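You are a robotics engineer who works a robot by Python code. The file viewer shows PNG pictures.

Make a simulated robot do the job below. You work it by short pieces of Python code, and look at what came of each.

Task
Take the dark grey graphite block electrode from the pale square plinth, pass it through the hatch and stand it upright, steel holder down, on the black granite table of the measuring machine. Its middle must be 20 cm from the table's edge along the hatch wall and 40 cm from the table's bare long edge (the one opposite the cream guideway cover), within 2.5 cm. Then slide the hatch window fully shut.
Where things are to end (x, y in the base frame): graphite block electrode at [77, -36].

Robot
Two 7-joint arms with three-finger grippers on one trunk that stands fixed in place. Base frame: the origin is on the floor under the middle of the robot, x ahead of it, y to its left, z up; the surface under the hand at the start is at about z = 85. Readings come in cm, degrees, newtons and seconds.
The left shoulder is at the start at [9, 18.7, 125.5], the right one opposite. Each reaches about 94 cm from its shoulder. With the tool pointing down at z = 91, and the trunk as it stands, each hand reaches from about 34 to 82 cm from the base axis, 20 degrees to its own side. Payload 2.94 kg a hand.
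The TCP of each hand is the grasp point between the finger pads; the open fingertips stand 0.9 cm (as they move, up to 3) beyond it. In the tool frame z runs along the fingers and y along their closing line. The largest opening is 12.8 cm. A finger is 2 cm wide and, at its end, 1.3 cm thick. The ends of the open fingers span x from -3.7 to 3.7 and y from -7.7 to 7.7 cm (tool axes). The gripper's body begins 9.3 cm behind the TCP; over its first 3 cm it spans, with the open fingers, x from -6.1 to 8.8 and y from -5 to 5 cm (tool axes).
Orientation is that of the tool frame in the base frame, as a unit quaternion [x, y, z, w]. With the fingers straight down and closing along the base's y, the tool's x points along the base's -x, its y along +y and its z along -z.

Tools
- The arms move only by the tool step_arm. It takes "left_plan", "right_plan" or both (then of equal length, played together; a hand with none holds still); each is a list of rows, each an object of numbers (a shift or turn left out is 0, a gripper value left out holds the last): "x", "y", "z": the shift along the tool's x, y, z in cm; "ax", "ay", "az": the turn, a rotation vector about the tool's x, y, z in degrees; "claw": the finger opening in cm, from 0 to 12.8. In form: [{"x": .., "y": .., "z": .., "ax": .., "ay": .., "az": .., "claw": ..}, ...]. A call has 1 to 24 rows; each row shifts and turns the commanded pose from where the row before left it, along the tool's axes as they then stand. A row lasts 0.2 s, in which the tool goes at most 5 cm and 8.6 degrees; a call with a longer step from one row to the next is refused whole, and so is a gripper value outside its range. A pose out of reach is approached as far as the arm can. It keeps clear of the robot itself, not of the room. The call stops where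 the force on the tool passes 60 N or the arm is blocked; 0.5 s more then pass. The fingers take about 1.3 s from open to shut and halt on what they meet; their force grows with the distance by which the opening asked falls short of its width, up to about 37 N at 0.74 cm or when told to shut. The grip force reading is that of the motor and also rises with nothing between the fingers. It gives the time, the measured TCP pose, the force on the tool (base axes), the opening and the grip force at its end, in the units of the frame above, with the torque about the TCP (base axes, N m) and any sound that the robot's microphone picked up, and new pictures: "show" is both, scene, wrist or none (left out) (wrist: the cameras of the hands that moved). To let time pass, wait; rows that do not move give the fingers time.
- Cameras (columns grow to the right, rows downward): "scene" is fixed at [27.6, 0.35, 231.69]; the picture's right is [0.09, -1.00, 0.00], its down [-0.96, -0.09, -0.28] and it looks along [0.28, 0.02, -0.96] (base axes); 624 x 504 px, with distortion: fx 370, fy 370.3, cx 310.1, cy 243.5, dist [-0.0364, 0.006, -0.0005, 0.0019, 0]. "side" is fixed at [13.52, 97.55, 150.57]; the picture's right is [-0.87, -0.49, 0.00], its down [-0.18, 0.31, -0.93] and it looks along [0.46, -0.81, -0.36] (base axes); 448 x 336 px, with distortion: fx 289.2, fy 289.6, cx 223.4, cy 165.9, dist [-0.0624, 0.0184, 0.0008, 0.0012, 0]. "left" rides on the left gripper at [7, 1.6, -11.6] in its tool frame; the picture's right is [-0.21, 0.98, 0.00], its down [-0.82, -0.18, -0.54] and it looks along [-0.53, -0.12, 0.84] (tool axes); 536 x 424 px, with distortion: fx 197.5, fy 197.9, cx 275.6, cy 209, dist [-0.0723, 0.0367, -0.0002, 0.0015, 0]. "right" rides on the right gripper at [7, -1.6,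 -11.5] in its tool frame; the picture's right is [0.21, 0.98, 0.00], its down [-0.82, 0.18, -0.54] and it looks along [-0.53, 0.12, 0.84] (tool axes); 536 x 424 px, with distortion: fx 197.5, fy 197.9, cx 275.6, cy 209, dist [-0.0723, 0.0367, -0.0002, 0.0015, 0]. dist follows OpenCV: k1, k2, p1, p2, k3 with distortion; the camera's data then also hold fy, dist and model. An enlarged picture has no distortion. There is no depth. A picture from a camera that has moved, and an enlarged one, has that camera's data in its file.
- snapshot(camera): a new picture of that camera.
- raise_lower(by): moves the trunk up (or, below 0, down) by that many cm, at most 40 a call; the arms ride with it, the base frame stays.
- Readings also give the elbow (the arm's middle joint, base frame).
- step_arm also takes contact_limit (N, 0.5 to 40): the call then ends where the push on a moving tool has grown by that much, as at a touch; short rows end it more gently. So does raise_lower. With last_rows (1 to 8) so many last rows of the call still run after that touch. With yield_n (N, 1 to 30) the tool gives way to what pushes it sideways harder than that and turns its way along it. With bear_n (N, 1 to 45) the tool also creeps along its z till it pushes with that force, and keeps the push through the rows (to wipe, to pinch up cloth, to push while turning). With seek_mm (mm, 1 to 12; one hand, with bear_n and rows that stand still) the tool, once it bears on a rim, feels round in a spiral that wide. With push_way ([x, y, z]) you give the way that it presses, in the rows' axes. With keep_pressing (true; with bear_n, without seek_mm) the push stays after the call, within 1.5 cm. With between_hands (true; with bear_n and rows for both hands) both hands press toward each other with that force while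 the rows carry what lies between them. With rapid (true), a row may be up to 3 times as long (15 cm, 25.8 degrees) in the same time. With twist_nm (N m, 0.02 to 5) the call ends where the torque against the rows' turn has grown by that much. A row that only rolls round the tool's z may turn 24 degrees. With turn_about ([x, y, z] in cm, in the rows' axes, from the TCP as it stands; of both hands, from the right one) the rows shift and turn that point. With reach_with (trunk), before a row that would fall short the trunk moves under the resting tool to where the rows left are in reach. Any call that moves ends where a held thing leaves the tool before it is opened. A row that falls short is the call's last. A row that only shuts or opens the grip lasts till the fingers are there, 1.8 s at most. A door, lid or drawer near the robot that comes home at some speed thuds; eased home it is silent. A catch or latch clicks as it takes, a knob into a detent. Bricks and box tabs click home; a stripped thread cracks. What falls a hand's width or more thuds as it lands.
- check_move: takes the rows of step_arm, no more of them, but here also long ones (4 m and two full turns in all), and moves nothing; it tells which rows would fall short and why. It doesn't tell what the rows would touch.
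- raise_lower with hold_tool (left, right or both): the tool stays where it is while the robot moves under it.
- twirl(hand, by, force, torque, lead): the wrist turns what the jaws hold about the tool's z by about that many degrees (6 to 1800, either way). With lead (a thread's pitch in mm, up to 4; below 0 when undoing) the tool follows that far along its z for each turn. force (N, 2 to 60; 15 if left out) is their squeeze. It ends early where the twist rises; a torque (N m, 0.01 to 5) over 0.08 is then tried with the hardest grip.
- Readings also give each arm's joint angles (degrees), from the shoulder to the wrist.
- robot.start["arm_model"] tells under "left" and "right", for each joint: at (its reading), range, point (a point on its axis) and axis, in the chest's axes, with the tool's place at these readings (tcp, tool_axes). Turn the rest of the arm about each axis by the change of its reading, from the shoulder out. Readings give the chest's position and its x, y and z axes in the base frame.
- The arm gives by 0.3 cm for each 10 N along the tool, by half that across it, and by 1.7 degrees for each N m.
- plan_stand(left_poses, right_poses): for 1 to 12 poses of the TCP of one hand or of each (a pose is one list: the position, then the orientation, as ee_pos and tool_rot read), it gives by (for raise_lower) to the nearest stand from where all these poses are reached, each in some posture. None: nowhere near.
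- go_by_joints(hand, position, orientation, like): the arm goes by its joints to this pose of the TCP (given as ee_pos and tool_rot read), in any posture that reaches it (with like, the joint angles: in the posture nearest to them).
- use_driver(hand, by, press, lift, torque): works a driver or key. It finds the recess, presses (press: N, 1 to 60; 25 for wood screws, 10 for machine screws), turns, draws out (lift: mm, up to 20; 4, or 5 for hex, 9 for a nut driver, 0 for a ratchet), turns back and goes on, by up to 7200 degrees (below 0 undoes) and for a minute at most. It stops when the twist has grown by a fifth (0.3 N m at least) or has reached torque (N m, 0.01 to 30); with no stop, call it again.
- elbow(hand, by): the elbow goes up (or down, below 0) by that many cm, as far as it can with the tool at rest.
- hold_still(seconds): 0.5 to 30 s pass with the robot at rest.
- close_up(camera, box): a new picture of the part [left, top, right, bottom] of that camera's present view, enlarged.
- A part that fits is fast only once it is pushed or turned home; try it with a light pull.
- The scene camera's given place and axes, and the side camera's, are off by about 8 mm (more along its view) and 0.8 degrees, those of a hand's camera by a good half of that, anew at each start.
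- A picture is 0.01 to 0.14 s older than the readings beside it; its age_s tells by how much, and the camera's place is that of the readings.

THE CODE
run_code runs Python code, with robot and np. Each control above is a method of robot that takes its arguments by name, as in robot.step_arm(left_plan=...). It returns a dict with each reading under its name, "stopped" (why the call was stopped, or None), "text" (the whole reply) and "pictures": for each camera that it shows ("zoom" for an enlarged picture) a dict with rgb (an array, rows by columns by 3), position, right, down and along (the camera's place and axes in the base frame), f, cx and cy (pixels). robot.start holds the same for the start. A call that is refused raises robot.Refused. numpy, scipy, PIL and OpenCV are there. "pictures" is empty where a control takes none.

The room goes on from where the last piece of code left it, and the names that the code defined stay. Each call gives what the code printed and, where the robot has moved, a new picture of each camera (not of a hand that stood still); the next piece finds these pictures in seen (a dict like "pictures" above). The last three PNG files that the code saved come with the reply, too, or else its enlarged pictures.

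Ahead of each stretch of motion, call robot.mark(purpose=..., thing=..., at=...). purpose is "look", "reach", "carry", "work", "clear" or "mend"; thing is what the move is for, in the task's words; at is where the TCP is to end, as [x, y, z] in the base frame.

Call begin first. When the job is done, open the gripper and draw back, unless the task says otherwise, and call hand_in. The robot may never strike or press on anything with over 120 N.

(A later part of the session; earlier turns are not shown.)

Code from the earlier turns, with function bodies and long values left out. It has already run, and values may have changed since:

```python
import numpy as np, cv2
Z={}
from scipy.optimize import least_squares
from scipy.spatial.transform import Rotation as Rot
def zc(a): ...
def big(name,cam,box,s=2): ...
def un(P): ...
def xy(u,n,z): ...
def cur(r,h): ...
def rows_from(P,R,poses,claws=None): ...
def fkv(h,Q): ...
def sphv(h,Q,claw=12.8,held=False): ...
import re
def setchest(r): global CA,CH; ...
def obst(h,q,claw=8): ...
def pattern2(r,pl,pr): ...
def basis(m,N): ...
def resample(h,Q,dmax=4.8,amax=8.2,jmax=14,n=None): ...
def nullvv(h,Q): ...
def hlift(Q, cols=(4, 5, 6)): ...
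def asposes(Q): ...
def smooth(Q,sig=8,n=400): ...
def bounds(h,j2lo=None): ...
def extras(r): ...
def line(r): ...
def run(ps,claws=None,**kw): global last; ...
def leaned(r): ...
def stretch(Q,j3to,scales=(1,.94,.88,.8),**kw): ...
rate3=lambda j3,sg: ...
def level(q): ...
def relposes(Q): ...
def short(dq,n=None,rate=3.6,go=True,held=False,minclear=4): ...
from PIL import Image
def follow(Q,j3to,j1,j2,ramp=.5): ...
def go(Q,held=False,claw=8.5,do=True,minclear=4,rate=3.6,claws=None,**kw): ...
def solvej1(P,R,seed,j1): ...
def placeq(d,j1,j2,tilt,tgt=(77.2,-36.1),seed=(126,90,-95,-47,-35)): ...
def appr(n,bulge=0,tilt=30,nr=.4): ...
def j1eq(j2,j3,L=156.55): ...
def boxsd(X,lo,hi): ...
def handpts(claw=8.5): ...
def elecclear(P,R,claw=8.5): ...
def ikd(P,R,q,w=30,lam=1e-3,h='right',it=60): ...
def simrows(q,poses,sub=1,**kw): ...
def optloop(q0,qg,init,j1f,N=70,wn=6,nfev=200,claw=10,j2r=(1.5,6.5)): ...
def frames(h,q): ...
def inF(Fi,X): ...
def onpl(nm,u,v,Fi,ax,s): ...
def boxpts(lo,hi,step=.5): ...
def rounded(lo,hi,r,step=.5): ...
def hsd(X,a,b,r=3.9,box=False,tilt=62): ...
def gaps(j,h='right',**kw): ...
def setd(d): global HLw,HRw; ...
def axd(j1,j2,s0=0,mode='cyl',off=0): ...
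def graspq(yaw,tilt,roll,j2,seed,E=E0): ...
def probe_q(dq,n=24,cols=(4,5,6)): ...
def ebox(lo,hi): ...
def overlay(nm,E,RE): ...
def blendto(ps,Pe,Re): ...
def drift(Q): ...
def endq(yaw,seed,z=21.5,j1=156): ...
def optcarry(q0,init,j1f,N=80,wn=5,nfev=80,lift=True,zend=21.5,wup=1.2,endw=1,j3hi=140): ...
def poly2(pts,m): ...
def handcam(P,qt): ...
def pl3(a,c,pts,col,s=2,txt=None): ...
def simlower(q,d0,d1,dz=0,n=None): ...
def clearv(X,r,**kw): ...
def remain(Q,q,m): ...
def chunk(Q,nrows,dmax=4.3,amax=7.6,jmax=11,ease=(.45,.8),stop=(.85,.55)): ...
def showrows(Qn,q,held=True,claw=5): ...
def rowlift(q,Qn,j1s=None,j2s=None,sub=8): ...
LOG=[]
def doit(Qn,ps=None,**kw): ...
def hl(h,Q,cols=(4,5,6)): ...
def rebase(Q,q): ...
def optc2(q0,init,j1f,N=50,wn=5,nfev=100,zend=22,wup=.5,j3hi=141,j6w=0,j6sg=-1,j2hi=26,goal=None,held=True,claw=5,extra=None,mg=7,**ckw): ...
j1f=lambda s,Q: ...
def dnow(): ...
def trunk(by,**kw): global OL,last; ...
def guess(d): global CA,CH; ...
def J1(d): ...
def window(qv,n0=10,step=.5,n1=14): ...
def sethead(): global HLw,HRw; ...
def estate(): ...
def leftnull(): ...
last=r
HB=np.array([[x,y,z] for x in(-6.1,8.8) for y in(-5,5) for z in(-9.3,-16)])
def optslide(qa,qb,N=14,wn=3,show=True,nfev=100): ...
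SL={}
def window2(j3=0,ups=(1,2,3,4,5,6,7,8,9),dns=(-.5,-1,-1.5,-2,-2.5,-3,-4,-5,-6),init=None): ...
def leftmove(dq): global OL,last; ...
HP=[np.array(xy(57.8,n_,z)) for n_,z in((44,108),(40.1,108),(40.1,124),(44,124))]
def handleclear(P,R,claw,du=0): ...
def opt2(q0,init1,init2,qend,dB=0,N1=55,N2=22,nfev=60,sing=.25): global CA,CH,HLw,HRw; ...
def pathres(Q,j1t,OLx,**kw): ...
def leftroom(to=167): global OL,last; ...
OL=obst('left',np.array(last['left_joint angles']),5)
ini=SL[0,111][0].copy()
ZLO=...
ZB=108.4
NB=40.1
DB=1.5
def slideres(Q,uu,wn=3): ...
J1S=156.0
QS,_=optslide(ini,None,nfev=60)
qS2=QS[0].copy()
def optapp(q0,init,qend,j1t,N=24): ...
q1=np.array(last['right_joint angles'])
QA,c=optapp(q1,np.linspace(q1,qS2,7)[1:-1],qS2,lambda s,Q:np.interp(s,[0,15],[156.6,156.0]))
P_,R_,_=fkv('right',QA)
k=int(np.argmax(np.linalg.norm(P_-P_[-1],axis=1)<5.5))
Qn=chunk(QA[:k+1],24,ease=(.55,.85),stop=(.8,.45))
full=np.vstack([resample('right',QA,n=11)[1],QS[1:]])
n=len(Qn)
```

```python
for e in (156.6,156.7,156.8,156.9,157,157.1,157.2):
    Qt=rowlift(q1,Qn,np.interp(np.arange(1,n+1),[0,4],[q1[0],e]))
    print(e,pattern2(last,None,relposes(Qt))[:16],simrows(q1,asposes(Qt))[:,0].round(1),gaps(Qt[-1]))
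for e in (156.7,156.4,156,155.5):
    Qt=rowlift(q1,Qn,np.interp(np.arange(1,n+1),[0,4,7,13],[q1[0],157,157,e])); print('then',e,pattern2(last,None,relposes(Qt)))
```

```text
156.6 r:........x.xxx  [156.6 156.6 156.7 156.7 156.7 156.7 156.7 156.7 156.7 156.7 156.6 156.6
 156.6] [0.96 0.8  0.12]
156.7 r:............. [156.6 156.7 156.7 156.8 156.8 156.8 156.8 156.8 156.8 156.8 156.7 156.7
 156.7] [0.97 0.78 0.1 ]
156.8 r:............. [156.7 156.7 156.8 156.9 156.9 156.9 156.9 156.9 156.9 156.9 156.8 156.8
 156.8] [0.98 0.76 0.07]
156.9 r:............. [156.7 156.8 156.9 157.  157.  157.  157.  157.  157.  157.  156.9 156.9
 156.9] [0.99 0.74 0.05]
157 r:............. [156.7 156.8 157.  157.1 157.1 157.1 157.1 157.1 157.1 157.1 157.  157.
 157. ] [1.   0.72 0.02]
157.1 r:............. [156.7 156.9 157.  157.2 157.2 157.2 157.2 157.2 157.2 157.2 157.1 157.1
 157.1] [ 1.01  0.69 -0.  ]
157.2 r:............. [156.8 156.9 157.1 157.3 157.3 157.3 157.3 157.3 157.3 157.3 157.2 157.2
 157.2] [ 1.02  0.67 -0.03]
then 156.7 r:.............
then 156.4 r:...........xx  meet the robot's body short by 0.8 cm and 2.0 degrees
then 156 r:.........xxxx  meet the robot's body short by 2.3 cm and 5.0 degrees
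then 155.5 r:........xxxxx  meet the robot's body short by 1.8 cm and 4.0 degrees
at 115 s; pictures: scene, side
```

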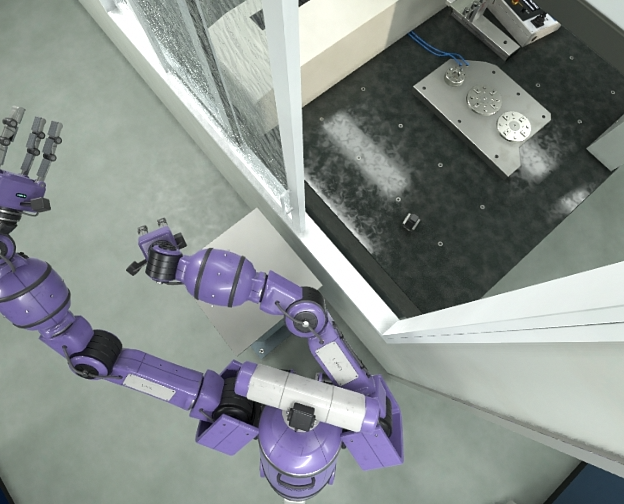

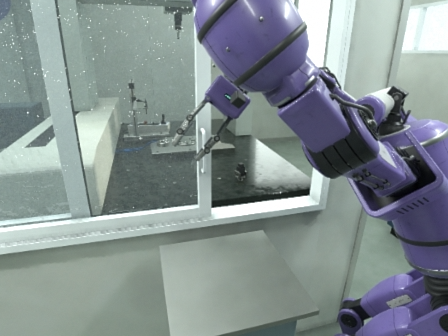

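```python
Qn=rowlift(q1,Qn,np.interp(np.arange(1,n+1),[0,3],[q1[0],156.85]))
robot.mark(purpose='reach',thing='hatch window',at=[float(v) for v in fkv('right',qS2)[0][0]])
r=doit(Qn); print(Qn[-1].round(1),last['left_joint angles'])
def hover(nm,du=0):
    a=(255*(Z[nm]['rgb']/255.)**1.0).astype(np.uint8).copy(); c=zc(nm); off=np.array(xy(du,0,0))
    for A,B in list(zip(HP[:-1],HP[1:]))+[(np.array(xy(54.45,n_,100)),np.array(xy(54.45,n_,128))) for n_ in(43.9,46.5)]: pl3(a,c,list(np.linspace(A+off,B+off,30)),(255,0,0),1)
    pl3(a,c,list(np.linspace(np.array(xy(3.7,42.2,100)),np.array(xy(3.7,42.2,128)),30)),(0,0,255),1)
    Image.fromarray(a).save(nm+'.png')
big('h_right','right',[130,60,430,300],2); hover('h_right'); big('h_side','side',[180,125,250,200],2); hover('h_side')
```

```text
r:.............
t 115.8 [52.84, 42.08, 122.65] [156.5, 2.8, -88.2, 60.5, -91.6, 68.9, -22.2] F [0.2, 1.5, 0.3] w 4.94 | stop: stopped in row 5 (right hand): the arm was blocked (arm near the robot {"right joints allow a turn about the tool's z of": [0.0, -150.0], 'stops so far': 22}
gaps [0.95 0.82 1.63] grip 0.0
[ 156.8    1.8 -129.1   91.1 -113.4   79.4  -25.9] [162.8, 100.7, -85.2, 51.7, -51.0, 46.3, -107.7]
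at 116 s; pictures: scene, right, side, h_right.png, h_side.png
```

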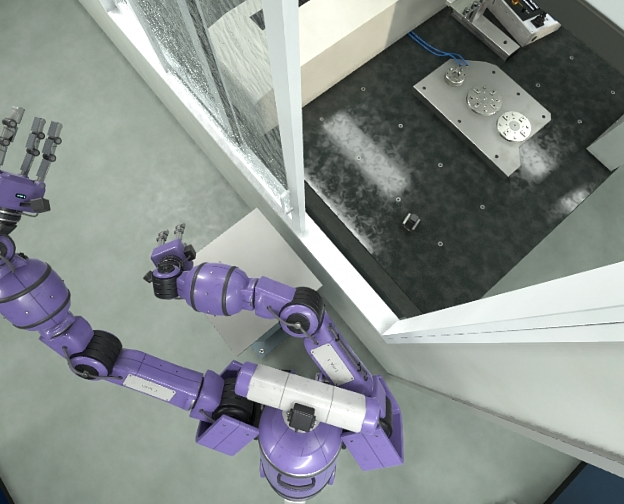

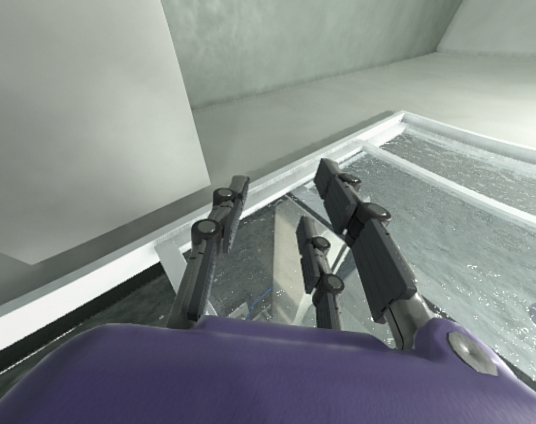

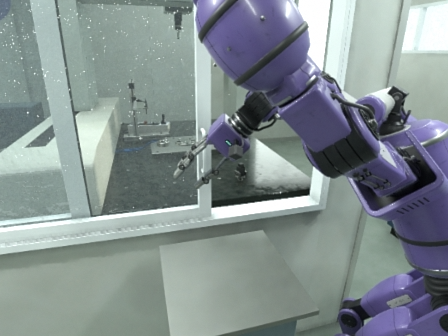

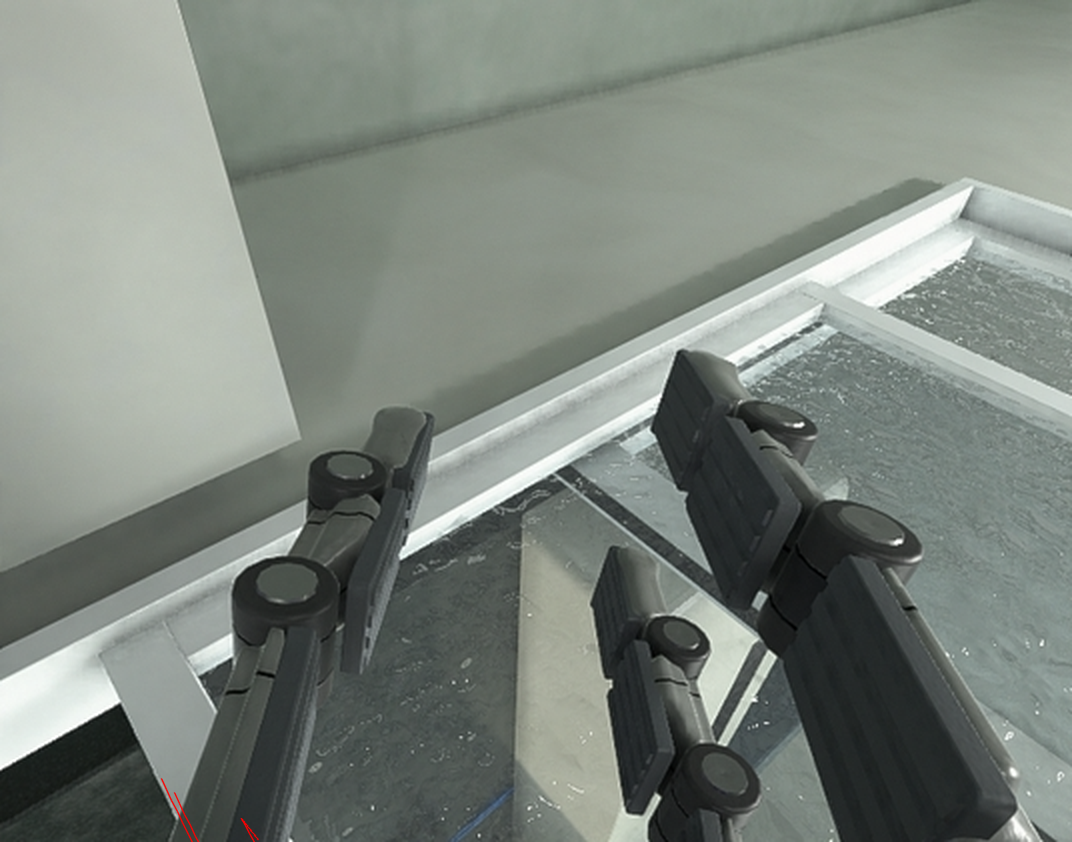

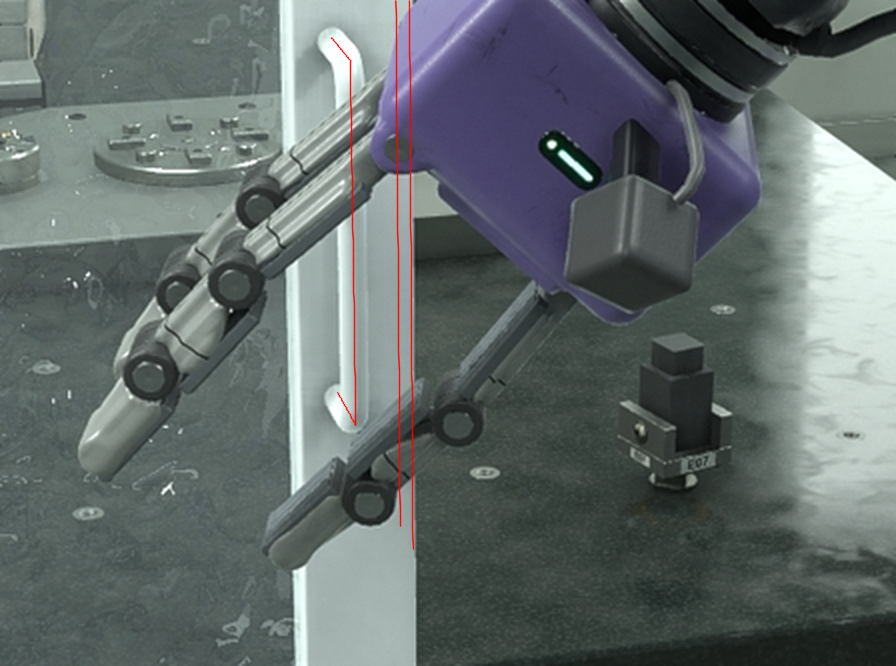

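```python
q1=np.array(last['right_joint angles'])
QA,c=optapp(q1,np.linspace(q1,qS2,7)[1:-1],qS2,lambda s,Q:np.interp(s,[0,25],[156.5,156.0])); print(c,np.abs(drift(QA)).max())
P_,R_,_=fkv('right',QA); k=int(np.argmax(np.linalg.norm(P_-P_[-1],axis=1)<5.5))
Qn=chunk(QA[:k+1],24,ease=(.55,.85),stop=(.8,.45)); n=len(Qn); print(Qn.round(1))
for e in (154,155,155.5,156,156.5,157,157.4,157.8,158.5):
    Qt=rowlift(q1,Qn,np.interp(np.arange(1,n+1),[0,n],[q1[0],e])); print(e,pattern2(last,None,relposes(Qt)))
```

```text
8.807645987094526 0.0901927792028538
[[ 156.5    2.5  -91.1   63.2  -94.    69.4  -19.4]
 [ 156.4    2.1  -95.5   67.7  -97.6   70.2  -15.5]
 [ 156.3    1.9 -100.5   72.9 -101.8   71.2  -12.2]
 [ 156.2    1.8 -105.3   77.7 -105.5   72.4  -10.4]
 [ 156.2    1.8 -109.7   82.  -108.7   73.5  -10. ]
 [ 156.1    1.8 -114.    85.5 -111.2   74.6  -10.8]
 [ 156.     1.8 -118.    88.2 -112.9   75.6  -12.7]
 [ 156.     1.8 -121.9   90.3 -114.    76.6  -15.6]
 [ 156.     1.8 -125.4   91.6 -114.3   77.7  -19.3]
 [ 156.     1.8 -128.1   92.  -114.1   78.5  -22.9]
 [ 156.     1.9 -129.6   92.  -113.8   79.   -25.3]]
154 r:xxxxxxxx.x.  meet the robot's body short by 2.5 cm and 4.0 degrees
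155 r:xxxxxxxx.xx  meet the robot's body short by 2.4 cm and 4.0 degrees
155.5 r:xxxxxxxxx..  meet the robot's body short by 2.3 cm and 4.0 degrees
156 r:xxxxxxxxx.x  meet the robot's body short by 2.3 cm and 4.0 degrees
156.5 r:........x.x  meet the robot's body short by 1.4 cm and 3.0 degrees
157 r:...........
157.4 r:...........
157.8 r:.......xxxx  meet the robot's body short by 1.7 cm and 4.0 degrees
158.5 r:....xxx....  meet the robot's body short by 2.1 cm and 4.0 degrees
at 116 s; pictures: scene, side
```

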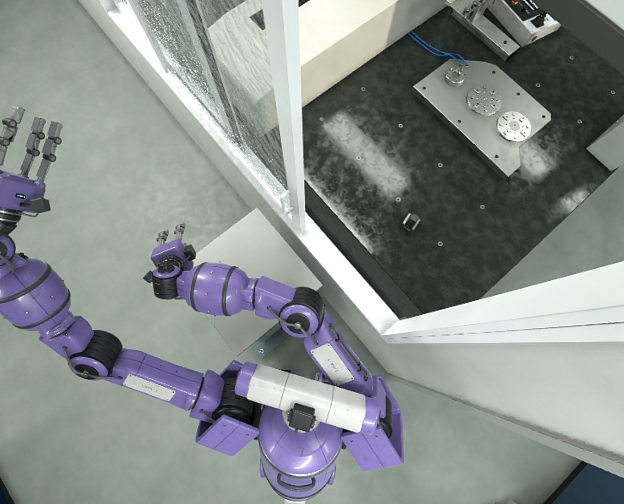

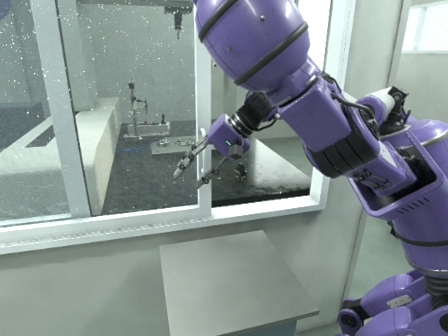

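```python
import time, inspect
setchest(last); sethead()
q1=np.array(last['right_joint angles'])
print(Qn.round(1))
Qr=rowlift(q1,Qn,np.linspace(156.5,157.3,len(Qn)+1)[1:])
print(Qr.round(1))
showrows(Qr,q1,False,5)
ps=relposes(Qr)
print(pattern2(last,None,ps))
P_=np.array([p for p,_ in ps]); R_=np.array([r for _,r in ps])
print(un(P_).round(1))
print([a.round(1) for a in handleclear(P_,R_,5)])
print(QS.round(1))
Ps_,Rs_,_=fkv('right',QS)
print(un(Ps_).round(1))
```

```text
[[ 156.5    2.5  -91.1   63.2  -94.    69.4  -19.4]
 [ 156.4    2.1  -95.5   67.7  -97.6   70.2  -15.5]
 [ 156.3    1.9 -100.5   72.9 -101.8   71.2  -12.2]
 [ 156.2    1.8 -105.3   77.7 -105.5   72.4  -10.4]
 [ 156.2    1.8 -109.7   82.  -108.7   73.5  -10. ]
 [ 156.1    1.8 -114.    85.5 -111.2   74.6  -10.8]
 [ 156.     1.8 -118.    88.2 -112.9   75.6  -12.7]
 [ 156.     1.8 -121.9   90.3 -114.    76.6  -15.6]
 [ 156.     1.8 -125.4   91.6 -114.3   77.7  -19.3]
 [ 156.     1.8 -128.1   92.  -114.1   78.5  -22.9]
 [ 156.     1.9 -129.6   92.  -113.8   79.   -25.3]]
[[ 156.6    2.5  -91.1   63.2  -94.    69.4  -19.4]
 [ 156.6    2.1  -95.5   67.7  -97.8   70.3  -15.5]
 [ 156.7    1.9 -100.5   72.9 -102.1   71.4  -12.2]
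 [ 156.8    1.8 -105.3   77.7 -105.9   72.7  -10.4]
 [ 156.9    1.8 -109.7   82.  -109.1   73.9  -10. ]
 [ 156.9    1.8 -114.    85.5 -111.7   75.   -10.9]
 [ 157.     1.8 -118.    88.2 -113.5   76.2  -12.8]
 [ 157.1    1.8 -121.9   90.3 -114.6   77.2  -15.7]
 [ 157.2    1.8 -125.4   91.6 -115.    78.3  -19.5]
 [ 157.2    1.8 -128.1   92.  -114.7   79.1  -23.1]
 [ 157.3    1.9 -129.6   92.  -114.4   79.6  -25.5]]
1 [156.6   2.5 -91.1  63.2 -94.   69.4 -19.4] [ 53.3  41.3 120.9] low 116.3 gap [0.96 0.81 1.65] {}
2 [156.7   2.1 -95.5  67.7 -97.7  70.2 -15.5] [ 54.1  39.5 118.1] low 113.5 gap [0.97 0.79 1.37] {}
3 [ 156.8    1.9 -100.6   72.9 -102.    71.4  -12.2] [ 55.2  37.  115.2] low 110.7 gap [0.98 0.76 1.06] {}
4 [ 156.9    1.8 -105.3   77.7 -105.8   72.6  -10.4] [ 56.2  34.3 112.9] low 108.4 gap [0.99 0.75 0.81] {}
5 [ 156.9    1.8 -109.8   82.  -109.    73.8  -10. ] [ 57.4  31.5 111.1] low 106.8 gap [1.   0.73 0.6 ] {}
6 [ 157.     1.8 -114.    85.5 -111.6   75.   -10.9] [ 58.5  28.6 109.7] low 105.4 gap [1.01 0.72 0.43] {}
7 [ 157.     1.8 -118.1   88.2 -113.5   76.1  -12.8] [ 59.7  25.8 108.7] low 104.4 gap [1.01 0.71 0.28] {}
8 [ 157.1    1.8 -121.9   90.3 -114.6   77.2  -15.7] [ 61.   23.  108.1] low 103.9 gap [1.02 0.7  0.16] {}
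9 [ 157.2    1.8 -125.4   91.6 -115.    78.3  -19.5] [ 62.3  20.2 107.9] low 103.8 gap [1.02 0.68 0.05] {'handle': 6.5}
10 [ 157.2    1.8 -128.1   92.  -114.7   79.1  -23.1] [ 63.4  18.  108. ] low 104.0 gap [ 1.03  0.67 -0.02] {'handle': 4.4}
11 [ 157.3    1.9 -129.6   92.  -114.4   79.6  -25.5] [ 64.1  16.8 108.3] low 104.3 gap [ 1.04  0.65 -0.06] {'sash': 7.2, 'handle': 3.4}
r:...........
[[ 66.8   8.7 120.8]
 [ 66.   10.6 118. ]
 [ 65.   13.1 115.1]
 [ 63.8  15.7 112.8]
 [ 62.6  18.5 111. ]
 [ 61.5  21.3 109.6]
 [ 60.3  24.2 108.6]
 [ 59.2  27.1 108. ]
 [ 58.2  30.  107.7]
 [ 57.4  32.3 107.9]
 [ 57.1  33.6 108.2]]
[array([28.5, 26.5, 24. , 21.4, 18.4, 15.1, 11.8,  8.7,  5.8,  3.6,  2.6]), array([30.6, 28.8, 26.5, 24.2, 21.7, 19.3, 16.1, 13. ,  9.9,  7.5,  6.1]), array([60.4, 59.3, 57.6, 55.6, 53.6, 51.7, 49.9, 48.3, 46.9, 46. , 45.6])]
[[ 155.7    1.9 -134.9   87.9 -112.8   79.3  -36.7]
 [ 156.     1.5 -133.5   89.1 -105.9   85.9  -34.8]
 [ 156.1    1.4 -132.4   89.8  -99.1   91.8  -32.9]
 [ 156.     1.8 -131.7   91.   -92.9   96.9  -30.3]
 [ 156.     2.5 -131.4   93.1  -87.3  101.   -26.7]
 [ 156.     3.5 -131.5   95.8  -82.1  104.1  -22.5]
 [ 156.     4.5 -131.9   99.2  -77.3  106.4  -17.8]
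 [ 156.     5.4 -132.7  103.3  -73.   107.8  -12.9]
 [ 156.     6.1 -133.8  108.   -69.2  108.3   -7.6]
 [ 156.     6.2 -135.   113.4  -66.2  108.    -2.2]
 [ 156.     6.3 -136.1  119.4  -63.9  106.6    3.4]
 [ 156.     6.5 -136.8  125.8  -62.4  104.1    9.1]
 [ 156.     7.  -137.1  132.5  -61.5  100.8   14.8]
 [ 156.     8.  -137.1  139.2  -61.2   96.7   20.4]]
[[ 57.2  38.6 108.8]
 [ 53.6  38.5 108.7]
 [ 49.9  38.5 108.7]
 [ 46.1  38.4 108.7]
 [ 42.4  38.5 108.7]
 [ 38.7  38.5 108.7]
 [ 34.9  38.5 108.6]
 [ 31.1  38.5 108.6]
 [ 27.3  38.6 108.5]
 [ 23.4  38.6 108.5]
 [ 19.5  38.6 108.4]
 [ 15.7  38.6 108.4]
 [ 11.8  38.6 108.4]
 [  7.9  38.6 108.4]]
at 116 s; pictures: scene, side
```

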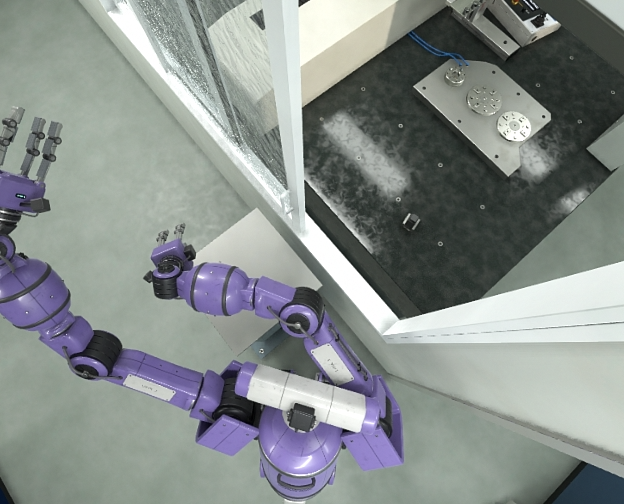

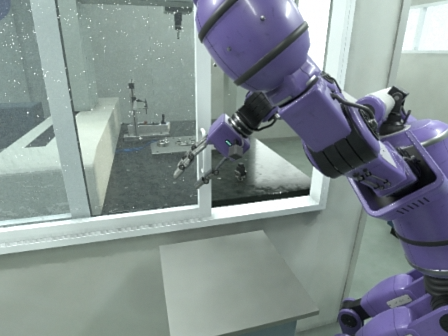

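```python
for j1 in (155,156,156.5,157,157.4):
    print(j1,[float(gaps(np.r_[j1,q[1:]])[2]) for q in QS])
print([ (j2,[float(gaps(np.r_[157.2,j2,j3,90,0,0,0])[2]) for j3 in(-120,-125,-130,-135)]) for j2 in(-1,0,2,4,6,8)])
```

```text
155 [0.46, 0.47, 0.49, 0.49, 0.49, 0.49, 0.48, 0.47, 0.46, 0.45, 0.44, 0.43, 0.43, 0.43]
156 [0.21, 0.22, 0.23, 0.24, 0.24, 0.24, 0.23, 0.22, 0.21, 0.2, 0.19, 0.19, 0.18, 0.18]
156.5 [0.08, 0.09, 0.11, 0.11, 0.11, 0.11, 0.11, 0.1, 0.08, 0.07, 0.07, 0.06, 0.06, 0.06]
157 [-0.05, -0.04, -0.03, -0.02, -0.01, -0.01, -0.02, -0.03, -0.04, -0.05, -0.06, -0.06, -0.06, -0.07]
157.4 [-0.16, -0.15, -0.13, -0.12, -0.12, -0.12, -0.12, -0.13, -0.14, -0.15, -0.16, -0.17, -0.17, -0.17]
[(-1, [0.17, 0.05, -0.05, -0.11]), (0, [0.18, 0.05, -0.05, -0.11]), (2, [0.18, 0.05, -0.04, -0.11]), (4, [0.18, 0.05, -0.04, -0.1]), (6, [0.18, 0.06, -0.04, -0.1]), (8, [0.19, 0.05, -0.04, -0.1])]
at 116 s; pictures: none, as the robot has not moved
```

```python
Pend,Rend,_=fkv('right',qS2)
robot.mark(purpose='reach',thing='hatch window',at=[round(float(v),1) for v in Pend[0]])
r=doit(Qr)
print(leaned(r) if r else None)
```

```text
r:...........
t 116.3 [52.89, 42.1, 122.64] [156.5, 2.8, -88.2, 60.5, -91.5, 68.9, -22.2] F [-0.5, 0.1, 0.0] w 4.94 | stop: stopped in row 1 (right hand): the arm was blocked (arm near the robot {"right joints allow a turn about the tool's z of": [0.0, -150.0], 'stops so far': 23}
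gaps [0.95 0.82 1.63] grip 0.0
False
at 116 s; pictures: scene, side
```

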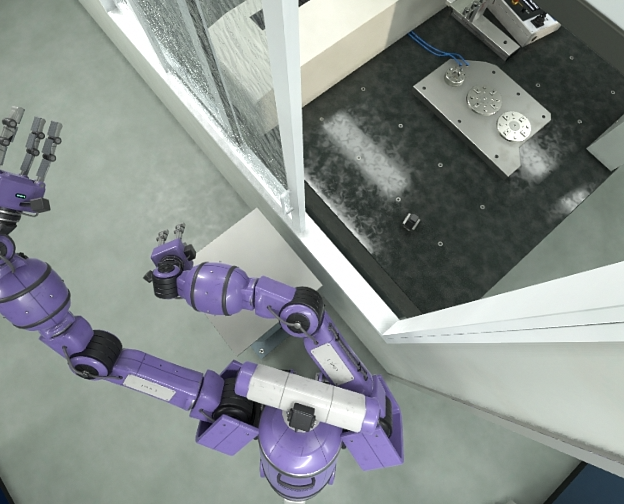

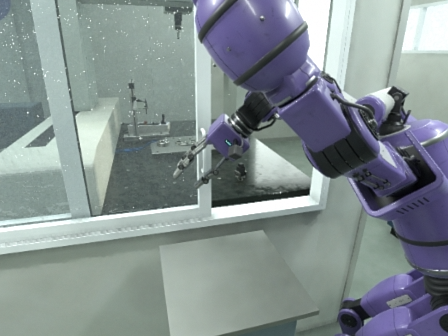

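```python
for q0_,Qp,qe,stp,ch in LOG[-14:]:
    m=re.search(r'row (\d+)',stp) if stp else None
    # nearest planned point
    A=np.vstack([q0_,Qp]); t=np.linspace(0,len(Qp),len(Qp)*20+1); I=np.stack([np.interp(t,np.arange(len(A)),A[:,j]) for j in range(7)],1)
    k=np.argmin(np.linalg.norm(I[:,1:]-qe[1:],axis=1))
    print('z',ch[2],'q0',q0_[:4],'j1 plan',Qp[:,0].round(1).tolist(),'j2 end',Qp[-1,1].round(1),'| stop',m and m.group(1),'at row %.1f'%t[k],'err',(qe-I[k]).round(1)[:3],'qe',qe)
```

```text
z 120.29 q0 [155.7   2.3 -72.5  65.2] j1 plan [156.3, 156.5, 156.5, 156.6, 156.6, 156.7, 156.7, 156.8, 156.8, 156.8, 156.9, 156.9, 157.0, 157.0] j2 end 2.6 | stop None at row 14.0 err [-0.1  0.2 -0.1] qe [156.9   2.8 -37.7  53.9  92.1 -97.   34.9]
z 120.16 q0 [156.9   2.8 -37.7  53.9] j1 plan [156.8, 156.8, 156.8, 156.8, 156.8, 156.8, 156.8, 156.8, 156.8, 156.8, 156.8, 156.8, 156.8, 156.8, 156.8, 156.8, 156.8, 156.8, 156.8, 156.8, 156.8, 156.8] j2 end 1.8 | stop 20 at row 18.3 err [ 0.7  0.6 -1.4] qe [157.5   2.5 -18.   52.5  65.4 -19.9 -20.7]
z 120.11 q0 [157.5   2.5 -18.   52.5] j1 plan [157.0, 156.8, 156.6, 156.6, 156.6, 156.6, 156.6, 156.6, 156.5, 156.5, 156.5, 156.5, 156.5] j2 end 1.3 | stop None at row 13.0 err [-0.3  0.7 -1.5] qe [156.2   2.   40.6  49.2  -8.4 -15.7  -6.4]
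z 120.23 q0 [156.2   2.   40.6  49.2] j1 plan [156.4, 156.4, 156.5, 156.5, 156.5, 156.4, 156.4, 156.4, 156.4, 156.3, 156.2, 156.1, 156.0, 155.9] j2 end 2.7 | stop 5 at row 2.8 err [ 1.3 -0.8  3.5] qe [157.8   0.8  57.   49.2 -17.7 -13.2  -9.5]
z 120.23 q0 [157.8   0.8  57.   49.2] j1 plan [157.0, 156.5, 156.3, 156.1, 156.0, 156.0, 155.9, 155.8, 155.8, 155.7] j2 end 1.8 | stop 5 at row 3.1 err [-0.3  0.4 -0.5] qe [156.    1.9  67.1  49.7 -29.7 -10.6  -9.2]
z 120.4 q0 [156.    1.9  67.1  49.7] j1 plan [156.3, 156.4, 156.6, 156.6, 156.6, 156.6, 156.6, 156.6, 156.7, 156.7, 156.7, 156.7, 156.7, 156.7] j2 end 1.9 | stop None at row 14.0 err [-0.4 -0.3 -0.2] qe [156.3   1.6 110.4  84.  -69.  -21.7  23. ]
z 120.44 q0 [156.3   1.6 110.4  84. ] j1 plan [156.3, 156.3, 156.2, 156.2, 156.0, 155.8, 155.7, 155.6, 155.6, 155.5, 155.5, 155.5, 155.5, 155.5, 155.5, 155.5, 155.5, 155.5, 155.5, 155.5, 155.5] j2 end 9.2 | stop 8 at row 5.8 err [-0.4 -0.4 -0.8] qe [155.5   1.5 120.2  92.8 -84.9 -25.4  51.3]
z 120.26 q0 [155.5   1.5 120.2  92.8] j1 plan [155.9, 156.3, 156.5, 156.6, 156.7, 156.7, 156.8, 156.8, 156.8, 156.9, 156.9, 156.9, 156.9, 156.9, 156.9, 156.9, 156.9, 156.9] j2 end 10.1 | stop None at row 18.0 err [-1.  -0.9 -2.1] qe [ 155.9    9.2  130.5   82.  -130.3  -41.3    7.8]
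z 110.74 q0 [155.5   3.4 117.1  87.1] j1 plan [156.3, 156.9, 157.5, 157.8, 157.8] j2 end 10.2 | stop None at row 4.8 err [-2.1 -1.4 -3.4] qe [ 155.7    8.7  124.4   82.4 -105.9  -53.6  -26.3]
z 110.13 q0 [155.8   8.7 124.4  82.3] j1 plan [156.3, 156.5, 156.7, 156.8, 156.8, 156.9, 157.0, 157.0, 157.1, 157.1, 157.2, 157.3, 157.3, 157.4] j2 end 1.8 | stop None at row 13.7 err [-1.5 -0.1 -3.6] qe [155.9   1.7  91.7  68.8 -60.2 -16.4 -55.3]
z 110.12 q0 [155.9   1.7  91.7  68.8] j1 plan [156.4, 156.6, 156.8, 156.8, 156.8, 156.8, 156.9, 156.9, 156.9, 156.9, 156.9, 156.9, 157.0, 157.0, 157.0, 157.0] j2 end 3.6 | stop None at row 16.0 err [0.2 0.3 0.1] qe [157.2   3.9  31.7  47.7 -48.   18.8 -56.9]
z 110.15 q0 [157.2   3.9  31.7  47.7] j1 plan [157.1, 157.1, 157.1, 157.1, 157.1, 157.1, 157.1, 157.1, 157.1, 157.1, 157.1, 157.1, 157.1, 157.1, 157.1, 157.1, 157.1, 157.1, 157.1, 157.1, 157.1, 157.1, 157.1] j2 end 4.1 | stop None at row 23.0 err [ 0.9  0.5 -2.3] qe [158.    4.6 -68.2  54.1 -93.   74.8 -30.9]
z 121.16 q0 [156.6   4.4 -76.9  49.4] j1 plan [156.7, 156.8, 156.8, 156.8, 156.8, 156.8, 156.8, 156.8, 156.8, 156.8, 156.8, 156.8, 156.8] j2 end 1.8 | stop 5 at row 2.9 err [-0.3  0.1  0.6] qe [156.5   2.8 -88.2  60.5 -91.6  68.9 -22.2]
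z 121.16 q0 [156.5   2.8 -88.2  60.5] j1 plan [156.6, 156.6, 156.7, 156.8, 156.9, 156.9, 157.0, 157.1, 157.2, 157.2, 157.3] j2 end 1.9 | stop 1 at row 0.0 err [0. 0. 0.] qe [156.5   2.8 -88.2  60.5 -91.5  68.9 -22.2]
at 116 s; pictures: none, as the robot has not moved
```

```python
q1=np.array(last['right_joint angles'])
t0=time.time()
for j2 in (0,1.8,2.8,4,6):
    for j1 in (155.5,156,156.3,156.5,156.8,157.2,157.5,157.9,158.5):
        n=len(Qn); w=np.minimum(1,np.arange(1,n+1)/2)
        Qr=rowlift(q1,Qn,q1[0]+(j1-q1[0])*w,q1[1]+(j2-q1[1])*w)
        print(j2,j1,pattern2(last,None,relposes(Qr))[:70])
print(time.time()-t0)
```

```text
0 155.5 r:...........
0 156 r:xxxxxxx.xxx  meet the robot's body short by 3.0 cm and 4.0 degrees
0 156.3 r:xxxxxxx.xxx  meet the robot's body short by 2.9 cm and 4.0 degrees
0 156.5 r:.......xxxx  meet the robot's body short by 0.4 cm and 1.0 degrees
0 156.8 r:...........
0 157.2 r:...........
0 157.5 r:...........
0 157.9 r:...........
0 158.5 r:...........
1.8 155.5 r:xxxxxxx.xxx  meet the robot's body short by 2.8 cm and 4.0 degrees
1.8 156 r:xxxxxxxx...  meet the robot's body short by 2.5 cm and 4.0 degrees
1.8 156.3 r:xxxxxxx.xxx  meet the robot's body short by 2.4 cm and 4.0 degrees
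1.8 156.5 r:..x........  meet the robot's body short by 1.9 cm and 3.0 degrees
1.8 156.8 r:...........
1.8 157.2 r:...........
1.8 157.5 r:....xx.....  meet the robot's body short by 3.4 cm and 7.0 degrees
1.8 157.9 r:...........
1.8 158.5 r:...........
2.8 155.5 r:xxxxxxxx...  meet the robot's body short by 2.6 cm and 3.0 degrees
2.8 156 r:xxxxxxxx...  meet the robot's body short by 2.4 cm and 4.0 degrees
2.8 156.3 r:xxxxxxxx...  meet the robot's body short by 2.3 cm and 4.0 degrees
2.8 156.5 r:..x........  meet the robot's body short by 2.6 cm and 5.0 degrees
2.8 156.8 r:...........
2.8 157.2 r:...........
2.8 157.5 r:.xxxxx..xxx  meet the robot's body short by 1.1 cm and 3.0 degrees
2.8 157.9 r:.xxxxx..xxx  meet the robot's body short by 2.3 cm and 6.0 degrees
2.8 158.5 r:...........
4 155.5 r:xxx........  meet the robot's body short by 2.7 cm and 4.0 degrees
4 156 r:xxx........  meet the robot's body short by 2.5 cm and 4.0 degrees
4 156.3 r:xxx........  meet the robot's body short by 2.4 cm and 4.0 degrees
4 156.5 r:..x........  meet the robot's body short by 2.0 cm and 4.0 degrees
4 156.8 r:...........
4 157.2 r:.xxxxx..xxx  meet the robot's body short by 0.4 cm and 1.0 degrees
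4 157.5 r:.xxxxx..xxx  meet the robot's body short by 2.0 cm and 4.0 degrees
4 157.9 r:.xxxxx..xxx  meet the robot's body short by 2.9 cm and 7.0 degrees
4 158.5 r:x........xx  meet the robot's body short by 0.5 cm and 1.0 degrees
6 155.5 r:xxx........  meet the robot's body short by 3.2 cm and 4.0 degrees
6 156 r:xx.....x...  meet the robot's body short by 3.1 cm and 4.0 degrees
6 156.3 r:xx....x....  meet the robot's body short by 3.0 cm and 4.0 degrees
6 156.5 r:..x........  meet the robot's body short by 2.0 cm and 4.0 degrees
6 156.8 r:....xx.xxxx  meet the robot's body short by 2.6 cm and 5.0 degrees
6 157.2 r:.xxxxx.xxxx  meet the robot's body short by 2.4 cm and 4.0 degrees
6 157.5 r:.xxxxx..xxx  meet the robot's body short by 3.4 cm and 6.0 degrees
6 157.9 r:xxxxxx..xxx  meet the robot's body short by 0.4 cm and 1.0 degrees
6 158.5 r:xxxxxx..xxx  meet the robot's body short by 0.9 cm and 2.0 degrees
19.617795944213867
at 116 s; pictures: scene, side
```

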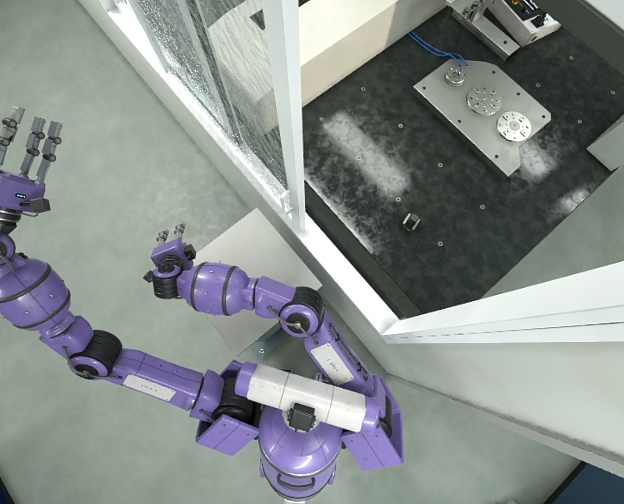

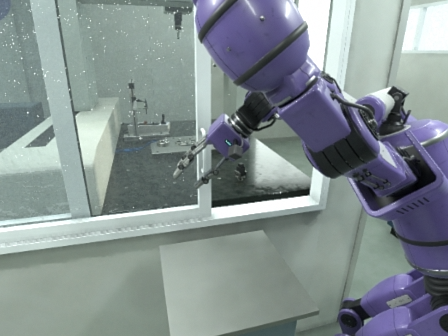

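```python
src=inspect.getsource(slideres).replace("np.maximum(Q[:,1]-8,0),np.maximum(2-Q[:,1],0)","np.maximum(Q[:,1]-J2HI,0)*3,np.maximum(J2LO-Q[:,1],0)*3")
exec(src)
print(J1S,ZB,NB,DB, robot.start['arm_model']['right'].keys() if isinstance(robot.start['arm_model']['right'],dict) else '')
print([j['range'] for j in robot.start['arm_model']['right']['joints']] if 'joints' in robot.start['arm_model']['right'] else robot.start['arm_model']['right'])
J1S=156.7
sol={}
for J2LO,J2HI in((0,1.5),(0,3),(0,5)):
    print(J2LO,J2HI); sol[J2HI]=optslide(QS,None,nfev=40)[0]
```

```text
156.0 108.4 40.1 1.5 dict_keys(['at', 'range', 'point', 'axis', 'slides', 'tcp', 'tool_axes'])
{'at': [156.21, 0.56, 91.58, 88.51, 56.17, 115.16, 114.02], 'range': [[154.6, 170], [-23.0, 147.0], [-147.0, 147.0], [2.0, 144.0], [-164.0, 164.0], [-115.0, 115.0], [-172.0, 172.0]], 'point': [[2.0, -12.56, 0.0], [2.87, -18.64, 3.94], [7.09, -12.83, 12.17], [17.38, -1.89, 32.99], [20.2, -9.05, 41.13], [23.64, -27.94, 53.51], [25.99, -27.94, 48.54]], 'axis': [[0.0, -0.9553, 0.2955], [0.915, -0.1192, -0.3854], [0.3865, 0.5324, 0.7531], [0.9115, -0.096, -0.3999], [0.1506, -0.8269, 0.5418], [0.8254, 0.4068, 0.3915], [0.4285, 0.0002, -0.9036]], 'slides': [False, False, False, False, False, False, False], 'tcp': [33.83, -27.94, 32.0], 'tool_axes': [[-0.9036, 0.0003, -0.4285], [0.0001, 1.0, 0.0003], [0.4285, 0.0002, -0.9036]]}
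0 1.5
cost 2.5 {'plinth': 18.1, 'torso': 9.1, 'other': 9.1}
   [ 157.    0. -137.   87. -110.   78.  -36.] [ 57.8  40.1 108.4] dev -24 tilt -10 roll -0 drift 0.0 xz -1.0
   [ 157.    0. -134.   89.  -90.   96.  -31.] [ 46.1  40.1 108.4] dev 2 tilt -10 roll -0 drift -0.0 xz -1.0
   [ 157.    1. -135.   98.  -75.  106.  -18.] [ 34.4  40.1 108.4] dev 19 tilt -4 roll -0 drift -0.1 xz -1.0
   [ 157.    2. -139.  113.  -65.  107.   -2.] [ 22.6  40.1 108.4] dev 27 tilt 3 roll -0 drift -0.2 xz -1.0
   [ 157.    1. -140.  133.  -61.   99.   15.] [ 10.9  40.1 108.4] dev 28 tilt 5 roll 0 drift -0.2 xz -1.0
   [ 157.    2. -139.  140.  -61.   94.   22.] [  7.   40.1 108.4] dev 27 tilt 4 roll 0 drift -0.3 xz -1.0
0 3
cost 2.0 {'plinth': 18.1, 'torso': 9.1, 'other': 9.3}
   [ 157.    0. -137.   87. -110.   78.  -36.] [ 57.8  40.1 108.4] dev -24 tilt -10 roll -0 drift 0.0 xz -1.0
   [ 157.    0. -134.   89.  -90.   96.  -31.] [ 46.1  40.1 108.4] dev 1 tilt -10 roll -0 drift 0.0 xz -1.0
   [ 157.    1. -135.   99.  -76.  106.  -18.] [ 34.4  40.1 108.4] dev 18 tilt -4 roll -0 drift -0.0 xz -1.0
   [ 157.    1. -138.  114.  -66.  107.   -2.] [ 22.6  40.1 108.4] dev 26 tilt 4 roll -0 drift -0.1 xz -1.0
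   [ 157.    2. -139.  133.  -62.   99.   15.] [ 10.9  40.1 108.4] dev 28 tilt 5 roll -0 drift -0.1 xz -1.0
   [ 157.    3. -139.  140.  -61.   95.   21.] [  7.   40.1 108.4] dev 28 tilt 3 roll 0 drift -0.1 xz -1.0
0 5
cost 1.9 {'plinth': 17.8, 'torso': 9.1, 'other': 9.6}
   [ 156.    0. -137.   87. -110.   78.  -36.] [ 57.8  40.1 108.4] dev -24 tilt -10 roll -0 drift 0.0 xz -1.0
   [ 157.   -0. -134.   90.  -91.   96.  -30.] [ 46.1  40.1 108.4] dev 1 tilt -9 roll 0 drift 0.0 xz -1.0
   [ 157.    0. -136.  100.  -78.  106.  -17.] [ 34.4  40.1 108.4] dev 16 tilt -2 roll -0 drift 0.0 xz -1.0
   [ 157.    1. -138.  116.  -68.  107.   -0.] [ 22.6  40.1 108.4] dev 23 tilt 5 roll -0 drift 0.0 xz -1.0
   [ 157.    3. -139.  133.  -62.   99.   16.] [ 10.9  40.1 108.4] dev 28 tilt 4 roll -0 drift 0.0 xz -1.0
   [ 157.    5. -139.  140.  -61.   95.   21.] [  7.   40.1 108.4] dev 29 tilt 2 roll 0 drift 0.0 xz -1.0
at 116 s; pictures: none, as the robot has not moved
```

```python
J2LO,J2HI=0,1.5
QS=sol[1.5]; qS2=QS[0].copy(); print(qS2.round(1))
dq=qS2-np.array([155.7,1.9,-134.9,87.9,-112.8,79.3,-36.7])
n=len(Qn); Qm=Qn+np.outer(np.arange(1,n+1)/n,dq)
j1s=np.r_[157.0,157.25,np.linspace(157.35,157.65,n-2)]; j2s=np.r_[2.2,1.4,0.8,np.linspace(0.4,0.0,n-3)]
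Qr=rowlift(q1,Qm,j1s,j2s)
showrows(Qr,q1,False,5)
ps=relposes(Qr); print(pattern2(last,None,ps))
P_=np.array([p for p,_ in ps]); R_=np.array([r for _,r in ps])
print(un(P_).round(1)); print([a.round(1) for a in handleclear(P_,R_,5)])
Pg,Rg,_=fkv('right',qS2); print('goal',un(Pg).round(1),'in tool axes of last row',(R_[-1].T@(Pg[0]-P_[-1])).round(1),np.degrees(Rot.from_matrix(R_[-1].T@Rg[0]).as_rotvec()).round(1))
```

```text
[ 156.5    0.1 -136.7   86.8 -110.    78.3  -36.3]
1 [157.    2.2 -91.2  63.1 -94.2  69.6 -19.3] [ 53.2  41.4 121.1] low 116.5 gap [1.01 0.71 1.54] {}
2 [157.3   1.4 -95.8  67.5 -98.   70.6 -15.5] [ 53.9  39.7 118.2] low 113.6 gap [1.04 0.66 1.2 ] {}
3 [ 157.4    0.8 -101.1   72.6 -102.4   71.9  -12.1] [ 54.8  37.3 115.2] low 110.7 gap [1.05 0.63 0.89] {}
4 [ 157.5    0.4 -106.    77.3 -106.2   73.2  -10.4] [ 55.9  34.6 112.8] low 108.3 gap [1.06 0.62 0.64] {}
5 [ 157.5    0.3 -110.6   81.4 -109.3   74.6  -10. ] [ 57.2  31.7 111. ] low 106.7 gap [1.06 0.62 0.44] {}
6 [ 157.5    0.3 -115.    84.9 -111.8   75.9  -10.9] [ 58.5  28.8 109.7] low 105.5 gap [1.06 0.61 0.26] {}
7 [ 157.5    0.2 -119.2   87.5 -113.6   77.1  -12.9] [ 59.8  25.9 108.8] low 104.6 gap [1.06 0.61 0.12] {}
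8 [ 157.5    0.2 -123.1   89.4 -114.7   78.3  -15.9] [ 61.2  23.  108.3] low 104.2 gap [1.06 0.6  0.01] {}
9 [ 157.6    0.1 -126.9   90.6 -115.    79.5  -19.7] [ 62.6  20.1 108.3] low 104.3 gap [ 1.07  0.6  -0.08] {'handle': 6.2}
10 [ 157.6    0.1 -129.7   91.  -114.7   80.5  -23.4] [ 63.8  17.9 108.5] low 104.7 gap [ 1.07  0.59 -0.15] {'handle': 4.1}
11 [ 157.7   -0.  -131.4   90.9 -114.4   81.1  -25.8] [ 64.5  16.7 108.9] low 105.1 gap [ 1.08  0.58 -0.18] {'sash': 6.7, 'handle': 3.0}
r:...........
[[ 66.8   8.6 121. ]
 [ 66.1  10.2 118.1]
 [ 65.   12.6 115.1]
 [ 63.9  15.3 112.7]
 [ 62.7  18.2 110.9]
 [ 61.6  21.2 109.6]
 [ 60.5  24.2 108.7]
 [ 59.4  27.2 108.2]
 [ 58.4  30.3 108.1]
 [ 57.6  32.7 108.4]
 [ 57.3  34.1 108.8]]
[array([28.6, 26.9, 24.5, 21.9, 18.6, 15.1, 11.7,  8.4,  5.3,  3.1,  2. ]), array([30.7, 29.2, 27. , 24.7, 22.1, 19.3, 16. , 12.7,  9.5,  7.1,  5.6]), array([60.5, 59.5, 57.8, 55.9, 53.9, 51.9, 50.1, 48.5, 47.1, 46.2, 45.9])]
goal [[ 57.2  38.7 108.7]] in tool axes of last row [-1.  -2.3  4. ] [ 5.8 -0.2 -8.1]
at 116 s; pictures: scene, side
```

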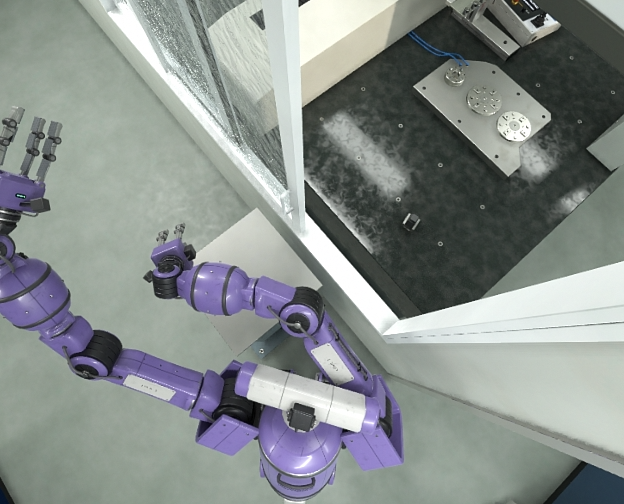

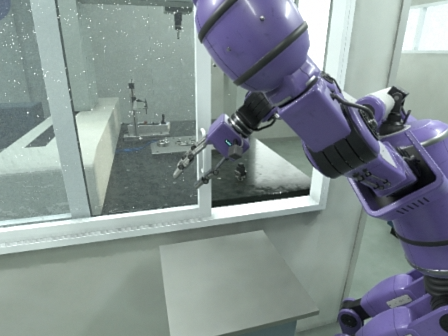

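```python
robot.mark(purpose='reach',thing='hatch window',at=[round(float(v),1) for v in Pg[0]])
r=doit(Qr)
print(leaned(r) if r else None)
big('h_right','right',[130,60,430,300],2); hover('h_right')
```

```text
r:...........
t 119.0 [64.51, 16.55, 108.67] [156.5, 0.9, -130.1, 91.1, -115.8, 82.7, -26.3] F [0.3, -0.4, 1.4] w 4.94 | stop: None {"right joints allow a turn about the tool's z of": [0.0, -10.0], 'stops so far': 23}
gaps [0.95 0.83 0.14] grip 0.0
False
at 119 s; pictures: scene, right, side, h_right.png
```

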